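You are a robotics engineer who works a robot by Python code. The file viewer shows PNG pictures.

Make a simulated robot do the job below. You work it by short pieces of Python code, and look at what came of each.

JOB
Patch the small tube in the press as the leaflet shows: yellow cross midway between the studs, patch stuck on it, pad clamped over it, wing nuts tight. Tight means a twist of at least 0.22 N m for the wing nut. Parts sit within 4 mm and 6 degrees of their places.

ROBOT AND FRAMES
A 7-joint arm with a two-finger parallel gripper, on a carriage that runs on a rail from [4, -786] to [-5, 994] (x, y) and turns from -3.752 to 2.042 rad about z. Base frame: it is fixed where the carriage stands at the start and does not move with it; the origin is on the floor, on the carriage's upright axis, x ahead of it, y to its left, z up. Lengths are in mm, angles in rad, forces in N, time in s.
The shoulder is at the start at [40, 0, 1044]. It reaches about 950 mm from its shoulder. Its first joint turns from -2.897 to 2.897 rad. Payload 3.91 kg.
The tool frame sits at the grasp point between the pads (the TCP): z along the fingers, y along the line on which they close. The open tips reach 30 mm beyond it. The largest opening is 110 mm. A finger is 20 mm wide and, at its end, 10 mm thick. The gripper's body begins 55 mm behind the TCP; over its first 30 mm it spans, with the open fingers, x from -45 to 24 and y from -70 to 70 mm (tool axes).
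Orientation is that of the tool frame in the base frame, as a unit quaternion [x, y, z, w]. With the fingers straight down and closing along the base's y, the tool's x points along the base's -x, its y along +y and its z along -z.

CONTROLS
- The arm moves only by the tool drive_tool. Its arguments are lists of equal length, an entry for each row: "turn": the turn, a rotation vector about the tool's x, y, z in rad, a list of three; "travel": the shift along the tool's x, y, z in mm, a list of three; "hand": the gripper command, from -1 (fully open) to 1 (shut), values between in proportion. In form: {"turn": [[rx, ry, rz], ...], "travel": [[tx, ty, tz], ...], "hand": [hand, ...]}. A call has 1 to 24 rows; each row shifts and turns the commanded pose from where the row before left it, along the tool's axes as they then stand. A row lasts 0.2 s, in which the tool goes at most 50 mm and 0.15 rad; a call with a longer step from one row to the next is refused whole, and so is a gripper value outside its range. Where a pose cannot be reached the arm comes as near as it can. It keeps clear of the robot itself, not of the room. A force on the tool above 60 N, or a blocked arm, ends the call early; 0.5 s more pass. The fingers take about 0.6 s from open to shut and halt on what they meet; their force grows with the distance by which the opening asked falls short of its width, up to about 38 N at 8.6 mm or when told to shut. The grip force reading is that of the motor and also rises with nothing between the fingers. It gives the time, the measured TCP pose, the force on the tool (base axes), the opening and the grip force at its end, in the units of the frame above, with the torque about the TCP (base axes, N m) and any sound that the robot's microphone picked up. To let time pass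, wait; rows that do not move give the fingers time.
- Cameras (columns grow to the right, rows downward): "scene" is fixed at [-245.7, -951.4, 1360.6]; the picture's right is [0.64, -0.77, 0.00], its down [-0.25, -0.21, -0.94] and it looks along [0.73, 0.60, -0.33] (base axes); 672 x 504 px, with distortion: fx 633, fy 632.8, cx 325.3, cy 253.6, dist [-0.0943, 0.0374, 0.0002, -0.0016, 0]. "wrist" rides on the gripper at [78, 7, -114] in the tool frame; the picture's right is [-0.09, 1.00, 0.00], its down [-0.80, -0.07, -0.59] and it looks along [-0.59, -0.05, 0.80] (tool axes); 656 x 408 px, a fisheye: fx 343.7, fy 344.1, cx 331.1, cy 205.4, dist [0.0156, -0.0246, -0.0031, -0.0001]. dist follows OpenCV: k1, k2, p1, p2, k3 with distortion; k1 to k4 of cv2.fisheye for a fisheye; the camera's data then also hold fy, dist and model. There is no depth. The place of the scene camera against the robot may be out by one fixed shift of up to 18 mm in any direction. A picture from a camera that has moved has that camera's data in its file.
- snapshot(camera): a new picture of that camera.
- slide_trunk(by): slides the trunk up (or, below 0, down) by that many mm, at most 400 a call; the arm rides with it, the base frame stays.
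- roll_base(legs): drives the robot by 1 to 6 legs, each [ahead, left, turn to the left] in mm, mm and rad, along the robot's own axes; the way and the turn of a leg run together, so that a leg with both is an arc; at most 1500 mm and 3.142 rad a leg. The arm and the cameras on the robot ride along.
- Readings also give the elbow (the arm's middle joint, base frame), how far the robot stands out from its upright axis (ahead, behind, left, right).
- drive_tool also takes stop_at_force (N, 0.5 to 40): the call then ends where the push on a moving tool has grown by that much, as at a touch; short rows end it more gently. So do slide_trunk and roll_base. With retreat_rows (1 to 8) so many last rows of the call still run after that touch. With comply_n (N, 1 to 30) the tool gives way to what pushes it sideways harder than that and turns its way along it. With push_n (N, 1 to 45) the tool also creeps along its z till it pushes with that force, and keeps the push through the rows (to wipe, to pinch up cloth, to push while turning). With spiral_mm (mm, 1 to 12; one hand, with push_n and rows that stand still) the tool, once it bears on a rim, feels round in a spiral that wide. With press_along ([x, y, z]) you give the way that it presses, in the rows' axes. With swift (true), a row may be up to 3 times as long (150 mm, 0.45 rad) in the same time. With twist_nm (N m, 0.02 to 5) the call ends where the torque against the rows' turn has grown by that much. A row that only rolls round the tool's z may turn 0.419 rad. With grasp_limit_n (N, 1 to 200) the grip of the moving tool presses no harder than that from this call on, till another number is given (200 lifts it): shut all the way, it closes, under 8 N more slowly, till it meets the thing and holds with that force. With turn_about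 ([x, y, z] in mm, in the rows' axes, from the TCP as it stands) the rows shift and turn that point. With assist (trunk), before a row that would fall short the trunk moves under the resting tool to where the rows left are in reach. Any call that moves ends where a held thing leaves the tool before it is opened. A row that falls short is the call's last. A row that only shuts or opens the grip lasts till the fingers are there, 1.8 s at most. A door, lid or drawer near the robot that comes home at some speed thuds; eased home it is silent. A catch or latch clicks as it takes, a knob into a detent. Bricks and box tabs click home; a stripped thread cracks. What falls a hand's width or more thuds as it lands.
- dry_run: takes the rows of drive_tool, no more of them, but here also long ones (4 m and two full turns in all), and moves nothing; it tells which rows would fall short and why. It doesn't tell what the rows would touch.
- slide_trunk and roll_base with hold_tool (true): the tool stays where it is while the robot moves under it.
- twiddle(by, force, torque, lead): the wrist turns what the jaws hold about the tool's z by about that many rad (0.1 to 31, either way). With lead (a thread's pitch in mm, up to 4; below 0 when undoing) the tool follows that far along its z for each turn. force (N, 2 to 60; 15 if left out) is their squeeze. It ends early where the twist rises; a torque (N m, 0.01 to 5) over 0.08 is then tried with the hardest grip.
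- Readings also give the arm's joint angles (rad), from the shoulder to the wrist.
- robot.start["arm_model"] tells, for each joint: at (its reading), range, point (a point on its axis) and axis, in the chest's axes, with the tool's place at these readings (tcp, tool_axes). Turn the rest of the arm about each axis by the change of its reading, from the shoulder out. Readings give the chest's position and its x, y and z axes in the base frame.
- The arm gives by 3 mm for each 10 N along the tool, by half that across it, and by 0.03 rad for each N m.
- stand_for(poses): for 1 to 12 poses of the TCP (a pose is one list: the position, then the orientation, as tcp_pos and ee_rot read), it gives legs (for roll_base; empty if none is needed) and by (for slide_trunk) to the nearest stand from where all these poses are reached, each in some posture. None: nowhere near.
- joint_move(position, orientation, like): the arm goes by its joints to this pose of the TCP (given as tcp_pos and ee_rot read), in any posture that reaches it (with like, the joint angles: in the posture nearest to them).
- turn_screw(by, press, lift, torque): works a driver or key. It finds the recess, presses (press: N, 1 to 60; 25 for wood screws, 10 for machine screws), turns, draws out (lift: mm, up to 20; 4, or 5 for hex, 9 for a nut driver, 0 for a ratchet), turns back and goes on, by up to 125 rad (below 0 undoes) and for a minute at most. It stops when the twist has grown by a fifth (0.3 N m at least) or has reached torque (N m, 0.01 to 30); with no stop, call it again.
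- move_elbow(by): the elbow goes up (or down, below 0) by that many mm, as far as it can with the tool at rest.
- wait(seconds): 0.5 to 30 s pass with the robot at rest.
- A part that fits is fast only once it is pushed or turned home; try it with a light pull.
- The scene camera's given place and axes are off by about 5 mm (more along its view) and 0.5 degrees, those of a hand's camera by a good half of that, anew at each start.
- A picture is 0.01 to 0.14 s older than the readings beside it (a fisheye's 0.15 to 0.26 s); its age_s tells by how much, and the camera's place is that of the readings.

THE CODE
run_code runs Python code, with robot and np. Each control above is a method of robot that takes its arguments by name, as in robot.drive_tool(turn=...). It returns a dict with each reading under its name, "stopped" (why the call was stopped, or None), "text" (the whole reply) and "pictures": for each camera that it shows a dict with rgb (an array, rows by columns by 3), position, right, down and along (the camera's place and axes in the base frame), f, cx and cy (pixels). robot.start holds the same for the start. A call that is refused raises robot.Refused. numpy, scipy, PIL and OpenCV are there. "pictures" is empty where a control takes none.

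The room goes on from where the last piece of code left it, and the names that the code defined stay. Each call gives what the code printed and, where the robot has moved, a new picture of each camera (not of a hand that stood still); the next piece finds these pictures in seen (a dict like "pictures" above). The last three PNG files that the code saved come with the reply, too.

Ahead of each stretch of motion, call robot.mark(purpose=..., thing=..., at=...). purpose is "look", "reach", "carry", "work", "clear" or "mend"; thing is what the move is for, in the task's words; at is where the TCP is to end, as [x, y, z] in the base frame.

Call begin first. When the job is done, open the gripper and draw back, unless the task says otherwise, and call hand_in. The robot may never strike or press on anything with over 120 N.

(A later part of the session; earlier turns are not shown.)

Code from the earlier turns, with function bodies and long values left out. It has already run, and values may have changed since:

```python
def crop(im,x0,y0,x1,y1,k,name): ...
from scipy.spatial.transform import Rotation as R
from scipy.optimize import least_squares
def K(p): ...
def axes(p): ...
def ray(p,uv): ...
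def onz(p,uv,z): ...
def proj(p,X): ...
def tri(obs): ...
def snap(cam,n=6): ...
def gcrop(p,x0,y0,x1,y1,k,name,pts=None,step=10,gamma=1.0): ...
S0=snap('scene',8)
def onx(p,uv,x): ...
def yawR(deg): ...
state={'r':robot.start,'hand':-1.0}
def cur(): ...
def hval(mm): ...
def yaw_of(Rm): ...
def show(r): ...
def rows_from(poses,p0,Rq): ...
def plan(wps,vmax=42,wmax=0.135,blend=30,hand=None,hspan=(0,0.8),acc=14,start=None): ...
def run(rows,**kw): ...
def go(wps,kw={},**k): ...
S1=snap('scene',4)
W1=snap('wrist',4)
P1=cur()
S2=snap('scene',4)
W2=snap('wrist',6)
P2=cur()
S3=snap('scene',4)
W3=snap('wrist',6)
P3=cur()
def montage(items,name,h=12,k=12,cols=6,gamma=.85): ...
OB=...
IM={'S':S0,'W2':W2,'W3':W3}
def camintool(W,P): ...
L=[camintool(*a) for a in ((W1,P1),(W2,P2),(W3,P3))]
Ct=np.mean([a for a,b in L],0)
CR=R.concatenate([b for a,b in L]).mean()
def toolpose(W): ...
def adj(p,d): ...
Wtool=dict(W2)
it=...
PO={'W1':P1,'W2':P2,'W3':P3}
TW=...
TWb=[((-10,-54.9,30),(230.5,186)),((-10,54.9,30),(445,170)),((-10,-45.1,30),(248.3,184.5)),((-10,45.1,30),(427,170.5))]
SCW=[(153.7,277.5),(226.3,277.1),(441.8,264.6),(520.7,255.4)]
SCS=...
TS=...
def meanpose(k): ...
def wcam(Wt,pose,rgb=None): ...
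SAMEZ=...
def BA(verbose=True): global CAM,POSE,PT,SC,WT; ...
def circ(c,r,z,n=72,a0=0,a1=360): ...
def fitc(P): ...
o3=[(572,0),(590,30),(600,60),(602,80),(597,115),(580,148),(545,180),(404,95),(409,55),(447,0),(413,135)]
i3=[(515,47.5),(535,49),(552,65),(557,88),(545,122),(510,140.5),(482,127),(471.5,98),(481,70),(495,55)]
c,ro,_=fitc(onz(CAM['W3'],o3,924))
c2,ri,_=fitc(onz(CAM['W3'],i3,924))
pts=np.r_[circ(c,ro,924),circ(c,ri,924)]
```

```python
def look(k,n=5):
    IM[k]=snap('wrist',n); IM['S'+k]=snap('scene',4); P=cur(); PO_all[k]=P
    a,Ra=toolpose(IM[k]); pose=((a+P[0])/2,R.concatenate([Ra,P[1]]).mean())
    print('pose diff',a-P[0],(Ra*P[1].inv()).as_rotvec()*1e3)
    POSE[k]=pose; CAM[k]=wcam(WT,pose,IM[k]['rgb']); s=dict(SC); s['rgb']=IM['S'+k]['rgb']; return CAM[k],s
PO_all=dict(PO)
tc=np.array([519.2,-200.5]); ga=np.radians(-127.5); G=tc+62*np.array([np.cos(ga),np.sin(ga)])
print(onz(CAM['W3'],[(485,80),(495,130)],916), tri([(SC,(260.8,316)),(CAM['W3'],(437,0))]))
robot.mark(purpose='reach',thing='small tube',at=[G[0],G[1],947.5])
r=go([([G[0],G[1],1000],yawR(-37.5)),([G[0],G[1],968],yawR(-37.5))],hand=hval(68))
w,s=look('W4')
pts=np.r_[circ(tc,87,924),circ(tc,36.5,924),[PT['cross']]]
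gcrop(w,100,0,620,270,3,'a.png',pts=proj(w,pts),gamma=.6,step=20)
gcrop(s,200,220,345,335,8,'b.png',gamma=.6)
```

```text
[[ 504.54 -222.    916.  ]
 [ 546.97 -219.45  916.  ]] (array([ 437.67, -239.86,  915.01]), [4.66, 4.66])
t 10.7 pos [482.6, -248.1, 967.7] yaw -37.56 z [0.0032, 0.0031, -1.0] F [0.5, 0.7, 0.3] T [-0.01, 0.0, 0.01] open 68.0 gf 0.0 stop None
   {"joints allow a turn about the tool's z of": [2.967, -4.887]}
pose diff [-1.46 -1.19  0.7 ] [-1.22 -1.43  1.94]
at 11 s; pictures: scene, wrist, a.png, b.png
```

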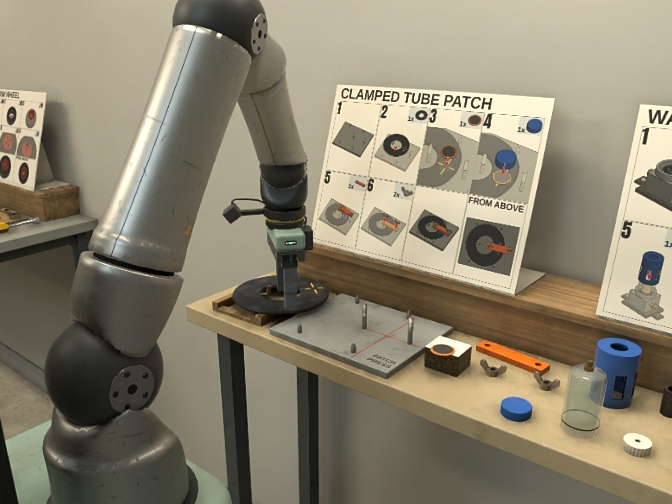

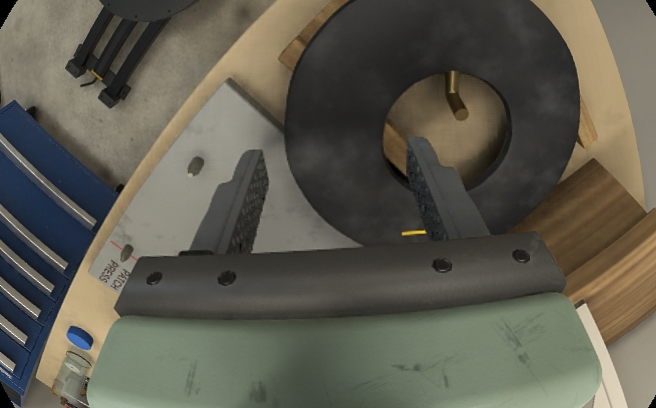

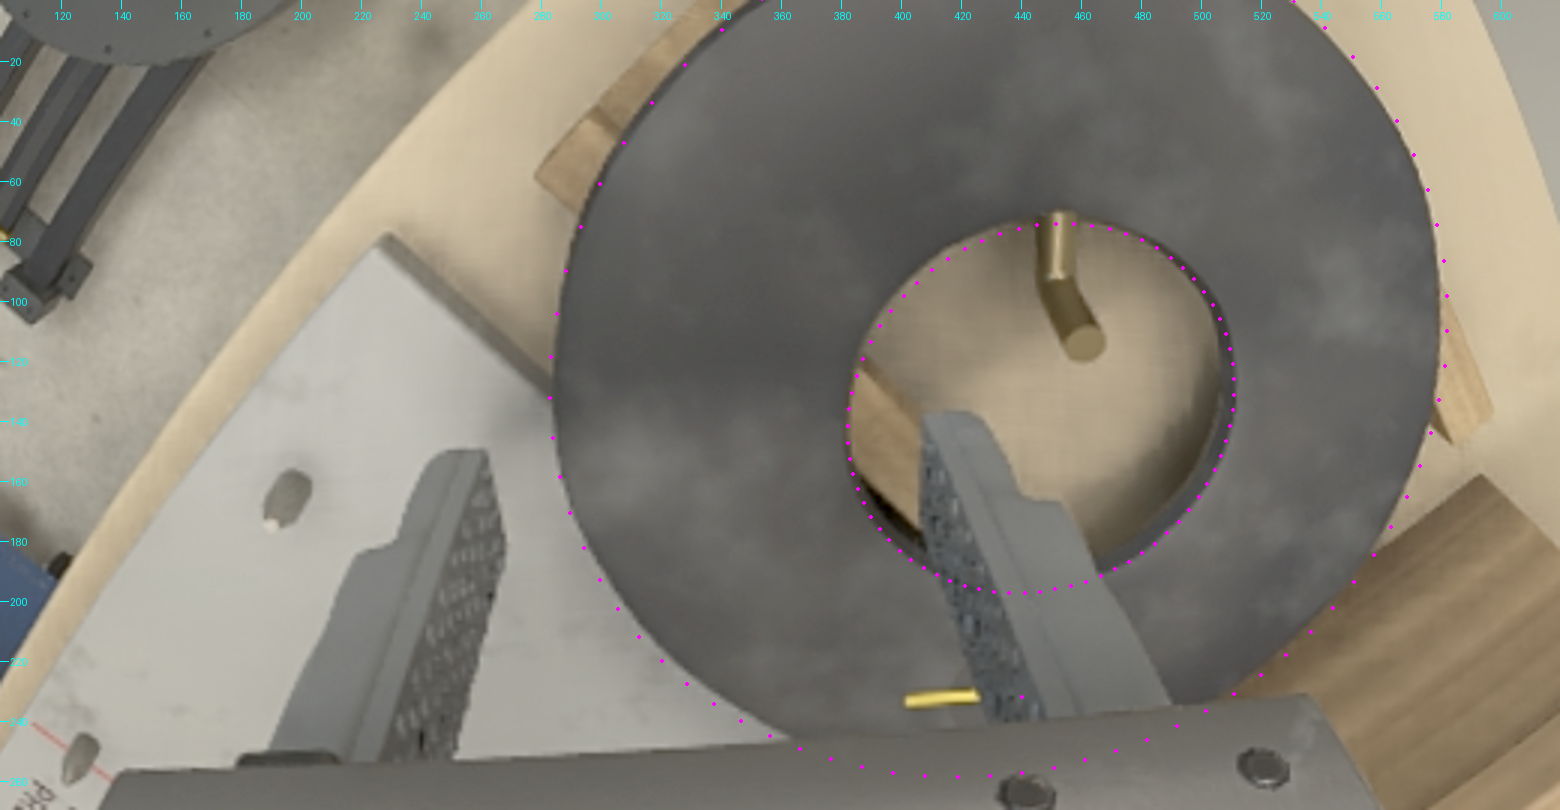

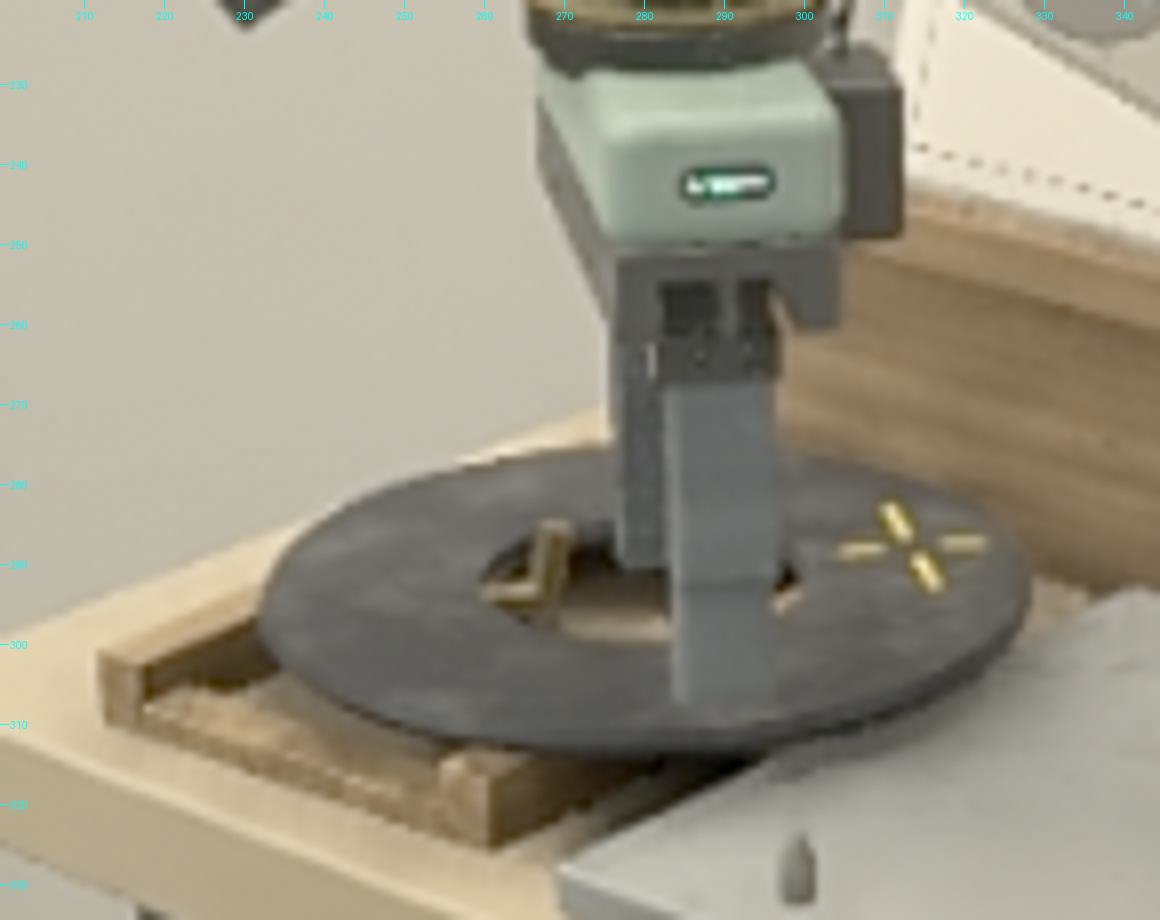

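```python
print('rail',tri([(SC,(260.8,316)),(w,(277.5,58.3))]), 'valve',tri([(SC,(268.8,285)),(w,(461,113.5)),(CAM['W3'],(538.5,78.5))]))
print(proj(w,[PT['p1'],PT['p2']]))
OB['W4']={'p1':(189.7,174.3),'valve':(461,113.5)}; OB['W3']['valve']=(538.5,78.5); OB['S']['valve']=(268.8,285); PO['W4']=PO_all['W4']
p,Rm=cur()
r=go([([G[0]+.3,G[1]+.5,947.5],yawR(-37.5))],kw=dict(stop_at_force=4),vmax=10,acc=5)
def grip(mm=None,n=1,**kw):
    h=1.0 if mm is None else hval(mm)
    r=robot.drive_tool(turn=[[0,0,0]]*n,travel=[[0,0,0]]*n,hand=[h]*n,**kw); state['hand']=h; show(r); return r
if not r['stopped']:
    r=grip(grasp_limit_n=22)
w,s=look('W5')
gcrop(w,100,0,620,270,3,'a.png',pts=proj(w,pts),gamma=.6,step=20)
gcrop(s,200,240,345,335,9,'b.png',gamma=.6,pts=proj(s,pts))
```

```text
rail (array([ 430.64, -238.98,  917.28]), [1.08, 1.08]) valve (array([ 503.05, -188.46,  938.15]), [0.54, 1.07, 0.69])
[[189.91 176.95]
 [121.96 262.39]]
t 12.1 pos [480.8, -250.2, 949.0] yaw -37.34 z [-0.0051, -0.0025, -1.0] F [-0.2, 0.3, -0.1] T [0.0, 0.01, -0.01] open 68.0 gf 0.1 stop None
   {"joints allow a turn about the tool's z of": [2.967, -4.887]}
t 13.3 pos [480.8, -250.3, 949.1] yaw -37.34 z [-0.0051, -0.0025, -1.0] F [0.3, 0.5, 0.6] T [0.04, -0.01, -0.01] open 53.1 gf 21.9 stop None
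   {'mean force': [-0.08, 0.22, -0.12], "joints allow a turn about the tool's z of": [2.967, -4.887]}
pose diff [-1.42 -0.74  0.27] [-0.73 -0.87 -1.27]
at 13 s; pictures: scene, wrist, a.png, b.png
```

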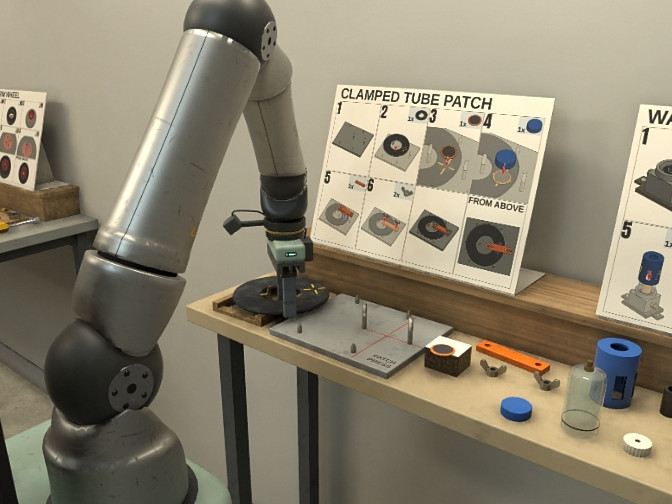

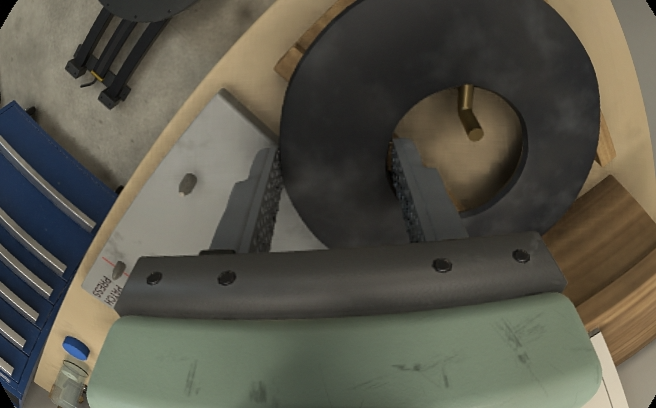

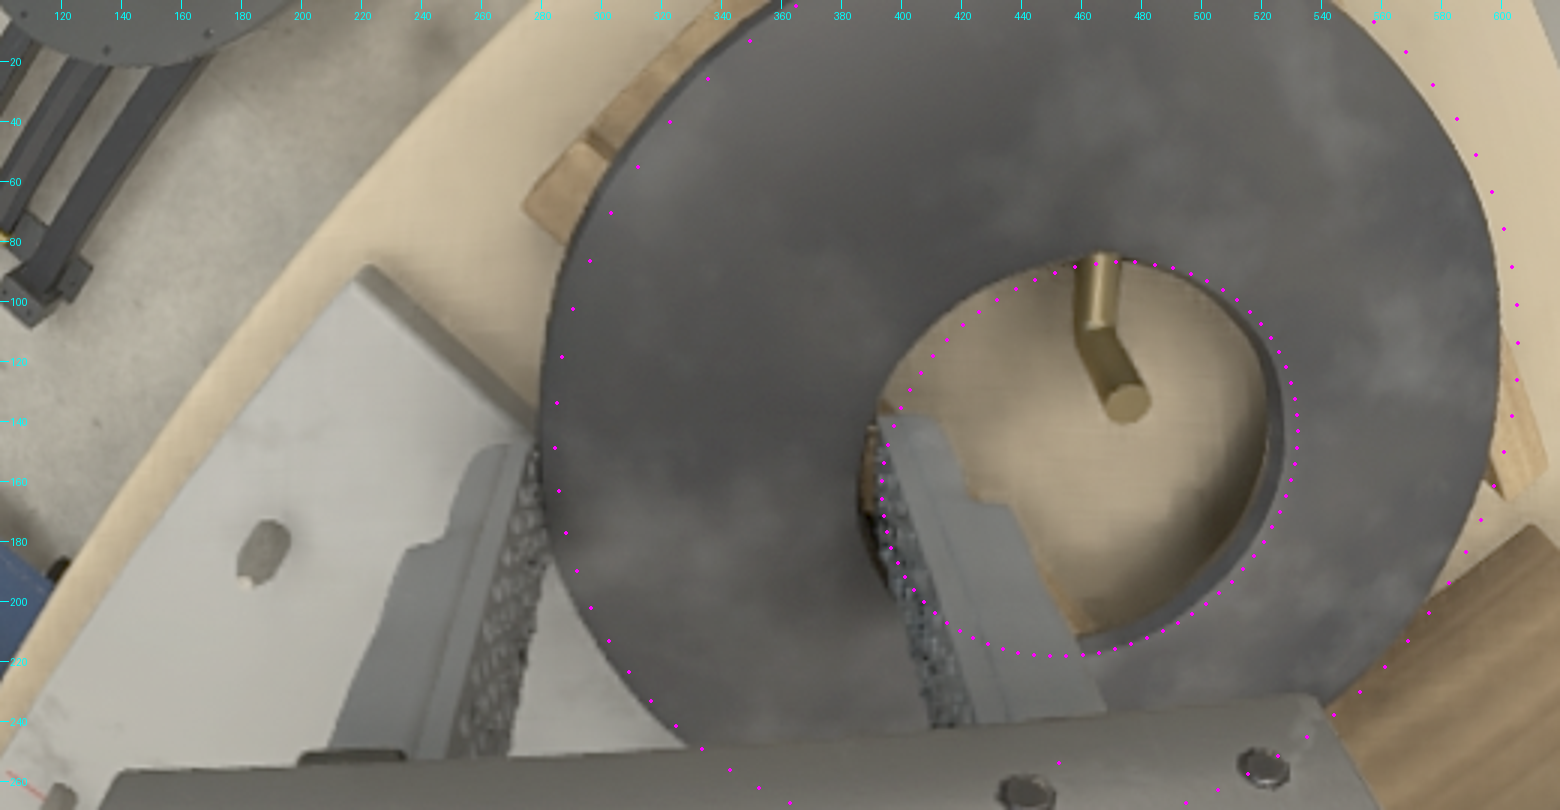

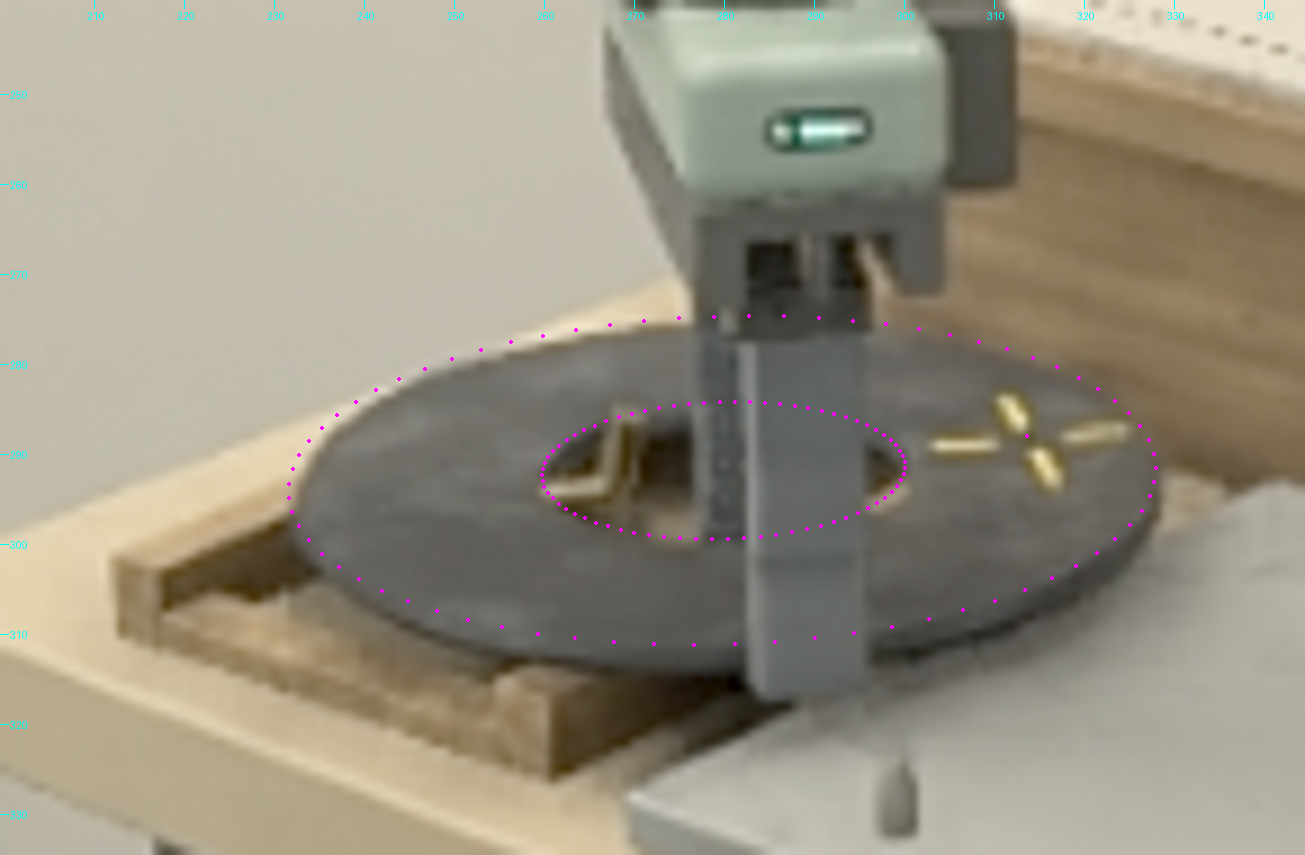

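```python
state['cmd']=(np.array([480.3,-250.3,948.2]),cur()[1])
def go(wps,kw={},gain=.3,**k):
    rows=plan(wps,start=state['cmd'],**k); r=run(rows,**kw); p,Rm=cur()
    if r['stopped'] or 'push_n' in kw or 'comply_n' in kw: state['cmd']=(p,Rm)
    else:
        t=np.array(wps[-1][0],float); Rt=wps[-1][1]; e=(Rm*Rt.inv()).as_rotvec()
        print('   err',p-t,e*1e3)
        state['cmd']=(t+gain*(p-t),R.from_rotvec(gain*e)*Rt)
    return r
def show(r):
    state['r']=r
    Rm=R.from_quat(r['ee_rot'])
    print('t',r['t'],'pos',r['tcp_pos'],'yaw %.2f'%yaw_of(Rm),'z',np.round(Rm.as_matrix()[:,2],4).tolist(),'F',r['wrist_force'],'T',r['wrist_torque'],'open',r['opening'],'gf',r['gripper_force'],'j7',r['joint angles'][6],'stop',r['stopped'])
    ex={k:v for k,v in r.items() if k not in robot.start and 'joints allow' not in k}
    if ex: print('  ',ex)
robot.mark(purpose='carry',thing='small tube',at=[456,-374,942])
r=go([([480.3,-250.3,975],yawR(-37.5)),([475,-262,1008],yawR(-43))],vmax=25,acc=8)
w,s=look('W6')
gcrop(w,100,0,620,270,3,'a.png',gamma=.6,step=20)
gcrop(s,200,200,420,345,7,'b.png',gamma=.6)
```

```text
t 15.0 pos [473.0, -263.1, 1009.1] yaw -43.43 z [0.0007, 0.0019, -1.0] F [-0.2, 0.2, -1.0] T [-0.05, 0.01, 0.0] open 53.0 gf 22.1 j7 1.262 stop None
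   err [-2.  -1.1  1.1] [ 1.86 -0.73 -7.55]
pose diff [-0.61 -1.5  -1.03] [-0.77  0.82  1.98]
at 15 s; pictures: scene, wrist, a.png, b.png
```

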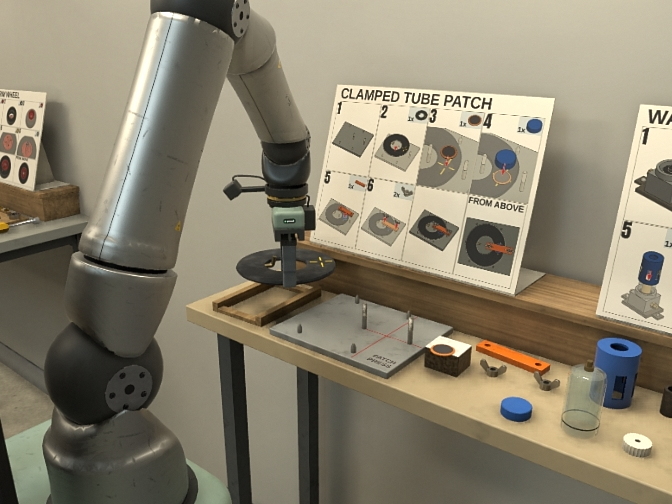

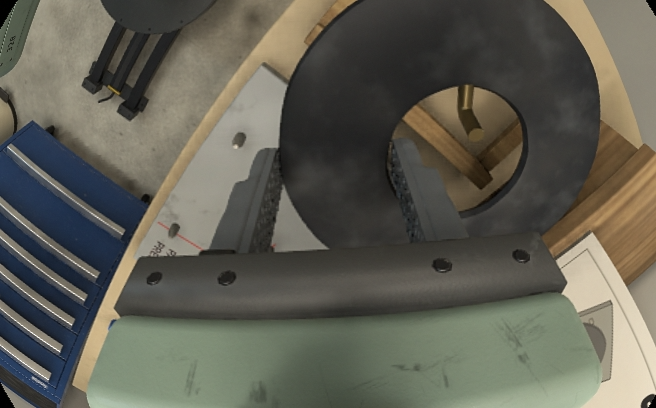

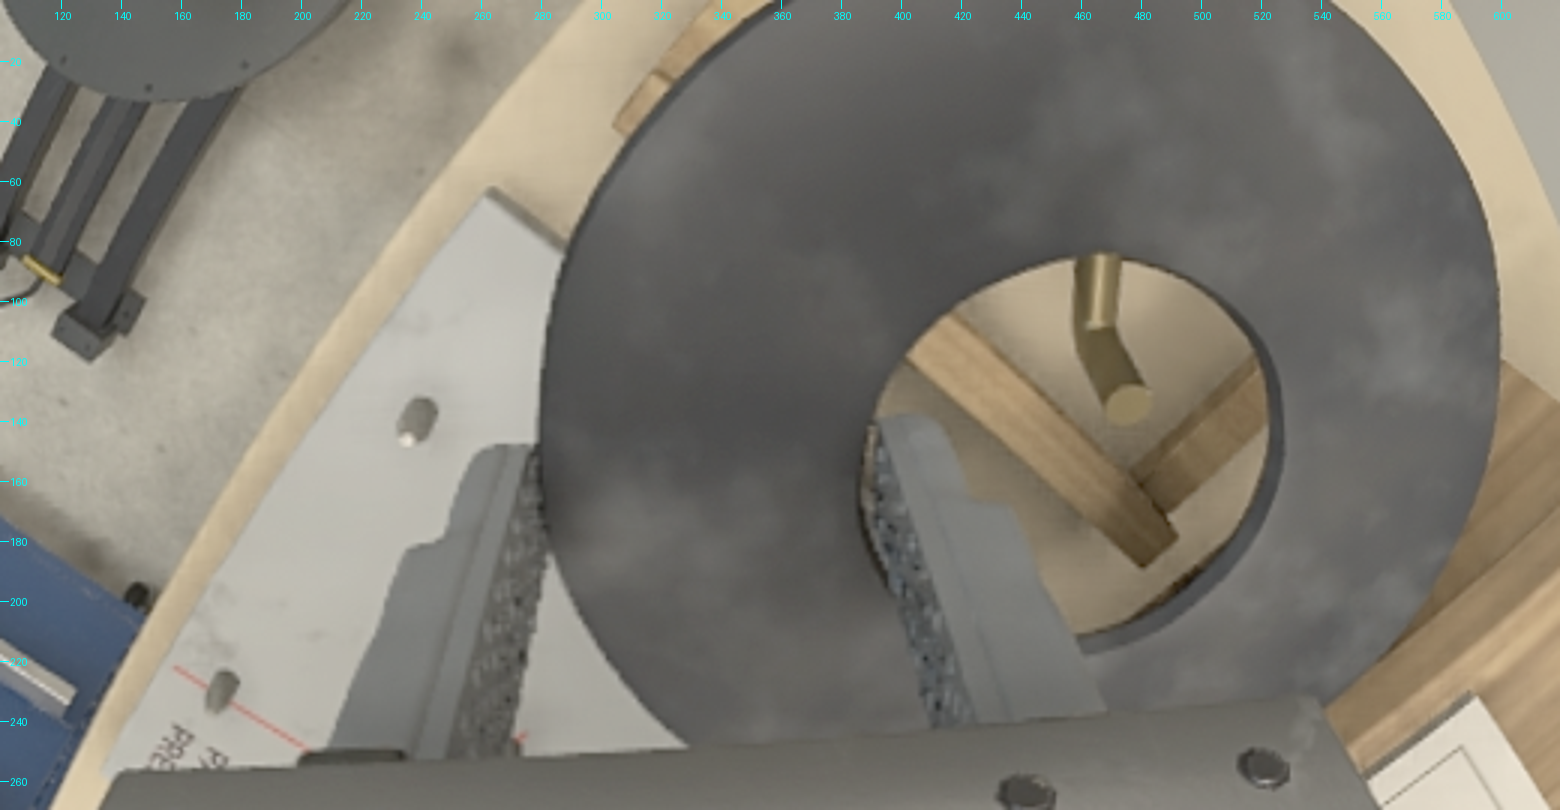

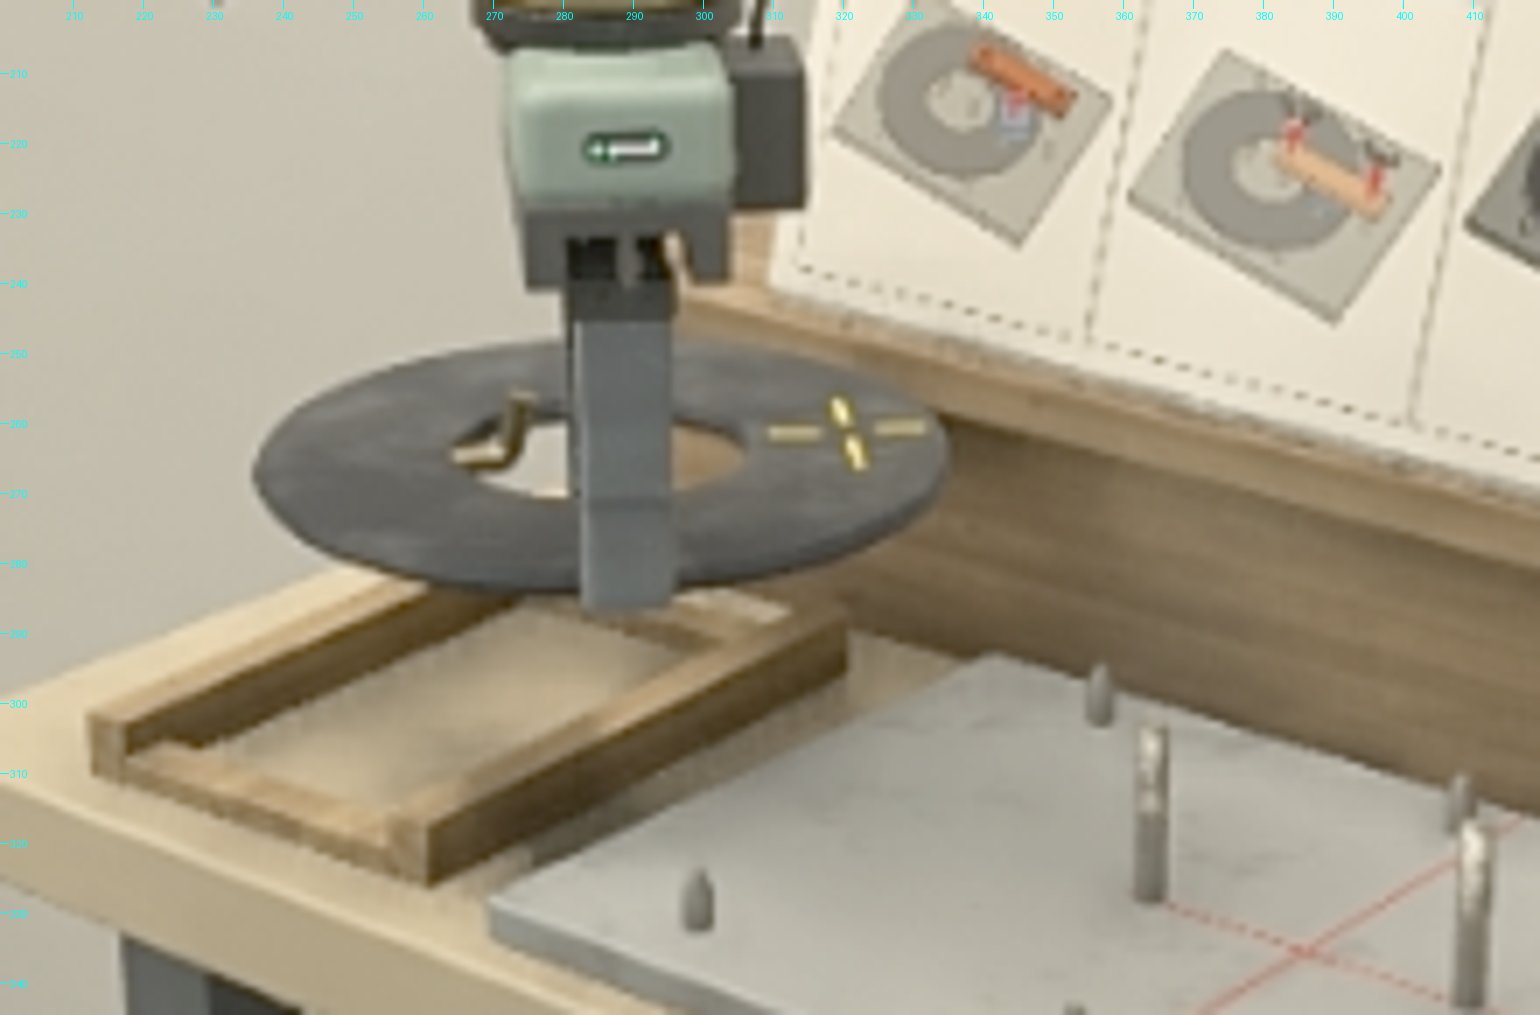

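```python
for k in PO_all: 
    a,b=camintool(IM[k],PO_all[k]); print(k,a,b.as_rotvec()*1e3)
OB['S']['pcFL']=(269.3,328.2); OB['S']['rail']=(260.8,316)
OB['W4'].update({'pcFL':(223.5,81),'rail':(277.5,58.3),'redF':(110,240.5)})
OB['W5']={'p1':(181,193.3),'pcFL':(217.5,92),'rail':(273.3,68),'redF':(101,256.5)}
OB['W6']={'p1':(235.3,145.7),'pcFL':(260,65),'rail':(303.5,41),'redF':(157,221.5),'p2':(171.3,235.5)}
PO['W5']=PO_all['W5'];PO['W6']=PO_all['W6']
it=[(k+n,IM[k],v) for k in('W4','W5','W6') for n,v in OB[k].items()]+[('S',S0,OB['S']['pcFL']),('v6',IM['W6'],(475.3,134.3)),('v5',IM['W5'],(475,133.7)),('c6',IM['SW6'],(320.5,261.1)),('c5',IM['SW5'],(313.8,288.3)),('v6',IM['SW6'],(273.9,256.2))]
montage(it,'a.png',k=11)
```

```text
W1 [  77.9     6.57 -112.91] [-483.2  -525.01 1596.35]
W2 [  79.1     8.57 -113.32] [-481.8  -523.39 1597.36]
W3 [  78.57    8.15 -112.65] [-479.91 -526.25 1599.26]
W4 [  79.18    5.79 -113.52] [-483.47 -525.76 1595.45]
W5 [  79.32    6.42 -113.14] [-482.28 -526.17 1598.68]
W6 [  77.94    6.23 -111.93] [-481.12 -525.08 1595.4 ]
at 15 s; pictures: a.png
```

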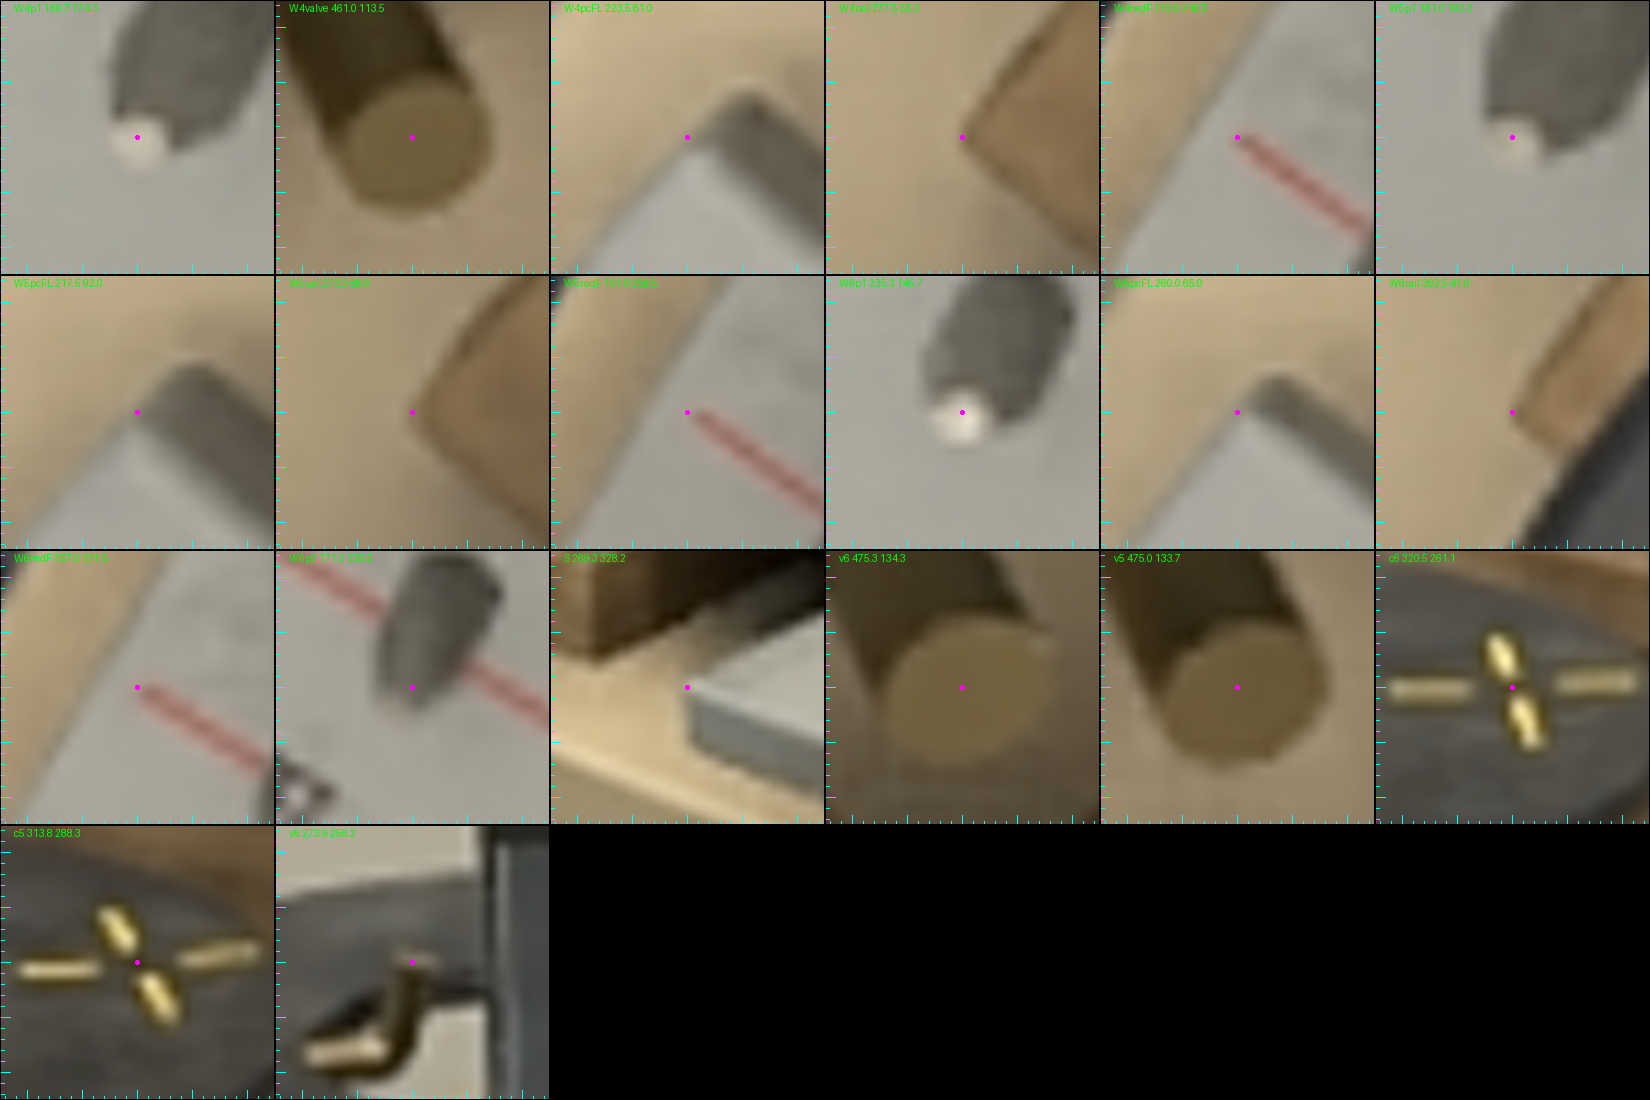

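```python
OB['W4'].update({'p1':(189.7,174.8),'valve':(461.5,114.2),'pcFL':(223.9,81.4),'rail':(277.2,58.4),'redF':(110,240.4)})
OB['W5']={'p1':(181.1,193.8),'pcFL':(217.7,92.7),'rail':(273.1,68.4),'redF':(101.6,256.5)}
OB['W6']={'p1':(235.2,146.1),'pcFL':(260.2,65.2),'rail':(303.2,41.2),'redF':(157.3,221.6),'p2':(171.2,236.9)}
def renom():
    global Ct,CR,Wtool
    L=[camintool(IM[k],PO_all[k]) for k in PO_all]
    Ct=np.mean([a for a,b in L],0); CR=R.concatenate([b for a,b in L]).mean()
    Wtool=dict(W2); Wtool['position']=Ct; Wtool['right'],Wtool['down'],Wtool['along']=CR.as_matrix().T
renom(); SAMEZ[0].append('pcFL'); BA()
for k in PO: print(k,'tcp-BA',PO[k][0]-POSE[k][0],'cam-BA',toolpose(IM[k])[0]-POSE[k][0])
```

```text
[ -5.13  -0.07   5.05   6.04  -5.33   0.01  -2.64  -0.2   -1.95  -1.57   3.09  -1.55  23.06 -62.4   24.95  45.45]
[0.82 0.82 1.04 0.87 0.9  1.42 0.2  0.35 0.4  2.06 1.44 1.22 0.34 0.32 0.11 0.15]
[[-0.11  0.09  0.09  0.02 -0.05 -0.17]
 [-0.14  0.84 -0.2   0.6  -0.06  0.54]
 [-1.01 -0.93 -0.2  -0.69  0.58 -0.02]
 [-0.22 -1.19  0.16 -0.22  0.01  0.55]
 [ 0.51  0.12 -0.28  0.49 -0.1   0.18]
 [ 1.02  0.71  0.45 -0.11 -0.4  -0.29]]
{'S': 0.72, 'W2': 0.38, 'W3': 0.51, 'W4': 1.18, 'W5': 0.82, 'W6': 0.83, 'tw': 0.83, 'twb': 0.61, 'scw': 0.18, 'scW1': 0.24, 'scW2': 0.31, 'scW3': 0.46, 'tsW1': 0.75, 'tsW2': 0.89, 'tsW3': 0.68, 'pr': 0.79, 'z': 0.45}
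blkBL [ 529.8  -522.85  932.28] [0.5  0.48 0.55]
blkBR [ 531.7  -576.22  932.28] [0.54 0.51 0.56]
blkFL [ 485.75 -523.85  932.12] [0.54 0.56 0.54]
blkFR [ 488.1  -576.99  932.25] [0.6  0.62 0.55]
cross [ 567.94 -237.45  925.44] [0.61 0.6  0.74]
h1 [ 592.65 -573.85  908.4 ] [0.65 0.55 0.71]
h2 [ 582.54 -660.72  908.34] [0.69 0.62 0.68]
n1 [ 529.04 -613.67  907.52] [0.63 0.56 0.66]
n2 [ 540.83 -689.51  907.4 ] [0.72 0.64 0.66]
p1 [ 437.75 -319.66  924.88] [0.37 0.41 0.5 ]
p2 [ 438.72 -427.83  924.65] [0.45 0.52 0.51]
p3 [ 592.68 -318.47  924.68] [0.54 0.51 0.53]
p4 [ 593.86 -426.69  924.54] [0.53 0.51 0.54]
patch [ 490.48 -550.19  934.5 ] [0.59 0.63 0.63]
pcBL [ 611.36 -268.22  909.65] [0.69 0.85 0.57]
pcBR [ 612.72 -500.99  909.64] [0.65 0.54 0.57]
pcFL [ 418.58 -270.05  909.39] [0.39 0.4  0.56]
pcFR [ 419.75 -501.9   909.39] [0.55 0.57 0.53]
rail [ 429.35 -239.62  918.05] [0.39 0.41 0.78]
redF [ 422.63 -435.77  910.02] [0.44 0.52 0.52]
redX [ 516.16 -435.07  909.66] [0.5  0.5  0.56]
s1top [ 515.72 -391.27  954.55] [0.42 0.44 0.52]
s2top [ 516.39 -478.87  954.59] [0.45 0.44 0.53]
valve [ 502.   -188.82  939.11] [0.6  0.48 0.86]
W1 tcp-BA [-0.32  0.02 -0.12] cam-BA [ 0.54 -0.21 -0.07]
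W2 tcp-BA [ 0.43 -1.73  0.05] cam-BA [-0.14  0.04  0.35]
W3 tcp-BA [0.9  0.51 0.36] cam-BA [1.11 1.36 0.04]
W4 tcp-BA [ 0.67  1.49 -0.52] cam-BA [-0.24  0.88  0.2 ]
W5 tcp-BA [-0.08 -0.04  0.15] cam-BA [-0.94 -0.2   0.42]
W6 tcp-BA [-1.02 -0.22  0.06] cam-BA [-1.02 -1.2  -0.97]
at 15 s; pictures: none, as the robot has not moved
```

```python
def intool(k,X): p,Rm=POSE[k]; return Rm.inv().apply(np.array(X)-p)
i6=[(470,85),(500,94),(522,120),(527.5,146),(518,178),(497,202),(465,217),(387,150),(392,132),(410,109),(440,91)]
o6=[(544,0),(575,33),(594,72),(599.5,110),(595,152),(575,197),(545,229),(328,248),(305,222),(287,188)]
for z in (23.7,25,27): print(z,fitc(onz(WT,i6,z)),fitc(onz(WT,o6,z)))
print('valve',onz(WT,(475.9,134.7),949.1-939.1), 'before grip',intool('W5',PT['valve']),intool('W5',PT['cross']))
print('cross5',intool('W5',onz(SC,(313.9,288.5),925.4)),'cross6',intool('W6',onz(SC,(320.6,261.1),POSE['W6'][0][2]-23.7)))
pc=np.mean([PT[k] for k in('p1','p2','p3','p4')],0); mid=(PT['s1top']+PT['s2top'])/2
print(pc,mid,[np.linalg.norm((PT[k]-pc)[:2]) for k in('p1','p2','p3','p4')])
d=PT['s1top']-PT['s2top']; print(np.degrees(np.arctan2(d[1],d[0])))
```

```text
23.7 (array([ 0.06, 59.91]), np.float64(36.89825031157756), np.float64(0.24634832040340424)) (array([ 1.33, 59.86]), np.float64(85.00301424440438), np.float64(0.5995793504203992))
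25 (array([-0.7 , 60.43]), np.float64(37.24568742062177), np.float64(0.248667957446789)) (array([ 0.58, 60.38]), np.float64(85.80340996180918), np.float64(0.6052250413242686))
27 (array([-1.86, 61.23]), np.float64(37.78020604992056), np.float64(0.25223662982122885)) (array([-0.56, 61.18]), np.float64(87.03478798858588), np.float64(0.6139107196379009))
valve [19.71 60.22 10.  ] before grip [20.49 61.69  9.62] [-61.47  63.14  23.08]
cross5 [-61.61  60.26  23.13] cross6 [-61.5   59.53  23.75]
[ 515.75 -373.16  924.69] [ 516.06 -435.07  954.57] [np.float64(94.58546371049384), np.float64(94.45988696099609), np.float64(94.38651279111549), np.float64(94.689163226878)]
90.43977221748618
at 15 s; pictures: none, as the robot has not moved
```

```python
Rd=yawR(-89.56); Tc=np.array([515.7,-373.15,0]); Td=Tc-Rd.apply([0,60.3,0]); print(Td)
robot.mark(purpose='carry',thing='small tube',at=[Td[0],Td[1],941])
r=go([([Td[0],Td[1],1005],Rd),([Td[0],Td[1],962],Rd)],blend=15,vmax=32,acc=10)
w,s=look('W7')
p,Rm=POSE['W7']; print('centre',p+Rm.apply([0,60.3,24]),'cross',p+Rm.apply([-62,60.3,24]))
pts=[PT[k] for k in('p1','p2','p3','p4','s1top','s2top','pcFL')]+[p+Rm.apply([-62,60.3,23.7])]
gcrop(w,100,0,620,270,3,'a.png',gamma=.6,step=20,pts=proj(w,pts))
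gcrop(s,260,260,460,385,8,'b.png',gamma=.6,pts=proj(s,pts))
```

```text
[ 455.4  -373.61    0.  ]
t 17.6 pos [453.2, -372.7, 961.1] yaw -89.35 z [-0.0015, 0.0071, -1.0] F [-0.3, -0.1, -0.8] T [-0.02, 0.04, -0.01] open 53.0 gf 22.3 j7 1.754 stop None
   err [-2.2   0.91 -0.9 ] [7.07 1.44 3.64]
pose diff [-0.46  0.03 -1.29] [-2.    1.69 -0.56]
centre [ 513.21 -371.87  936.32] cross [ 513.89 -433.87  935.94]
at 18 s; pictures: scene, wrist, a.png, b.png
```

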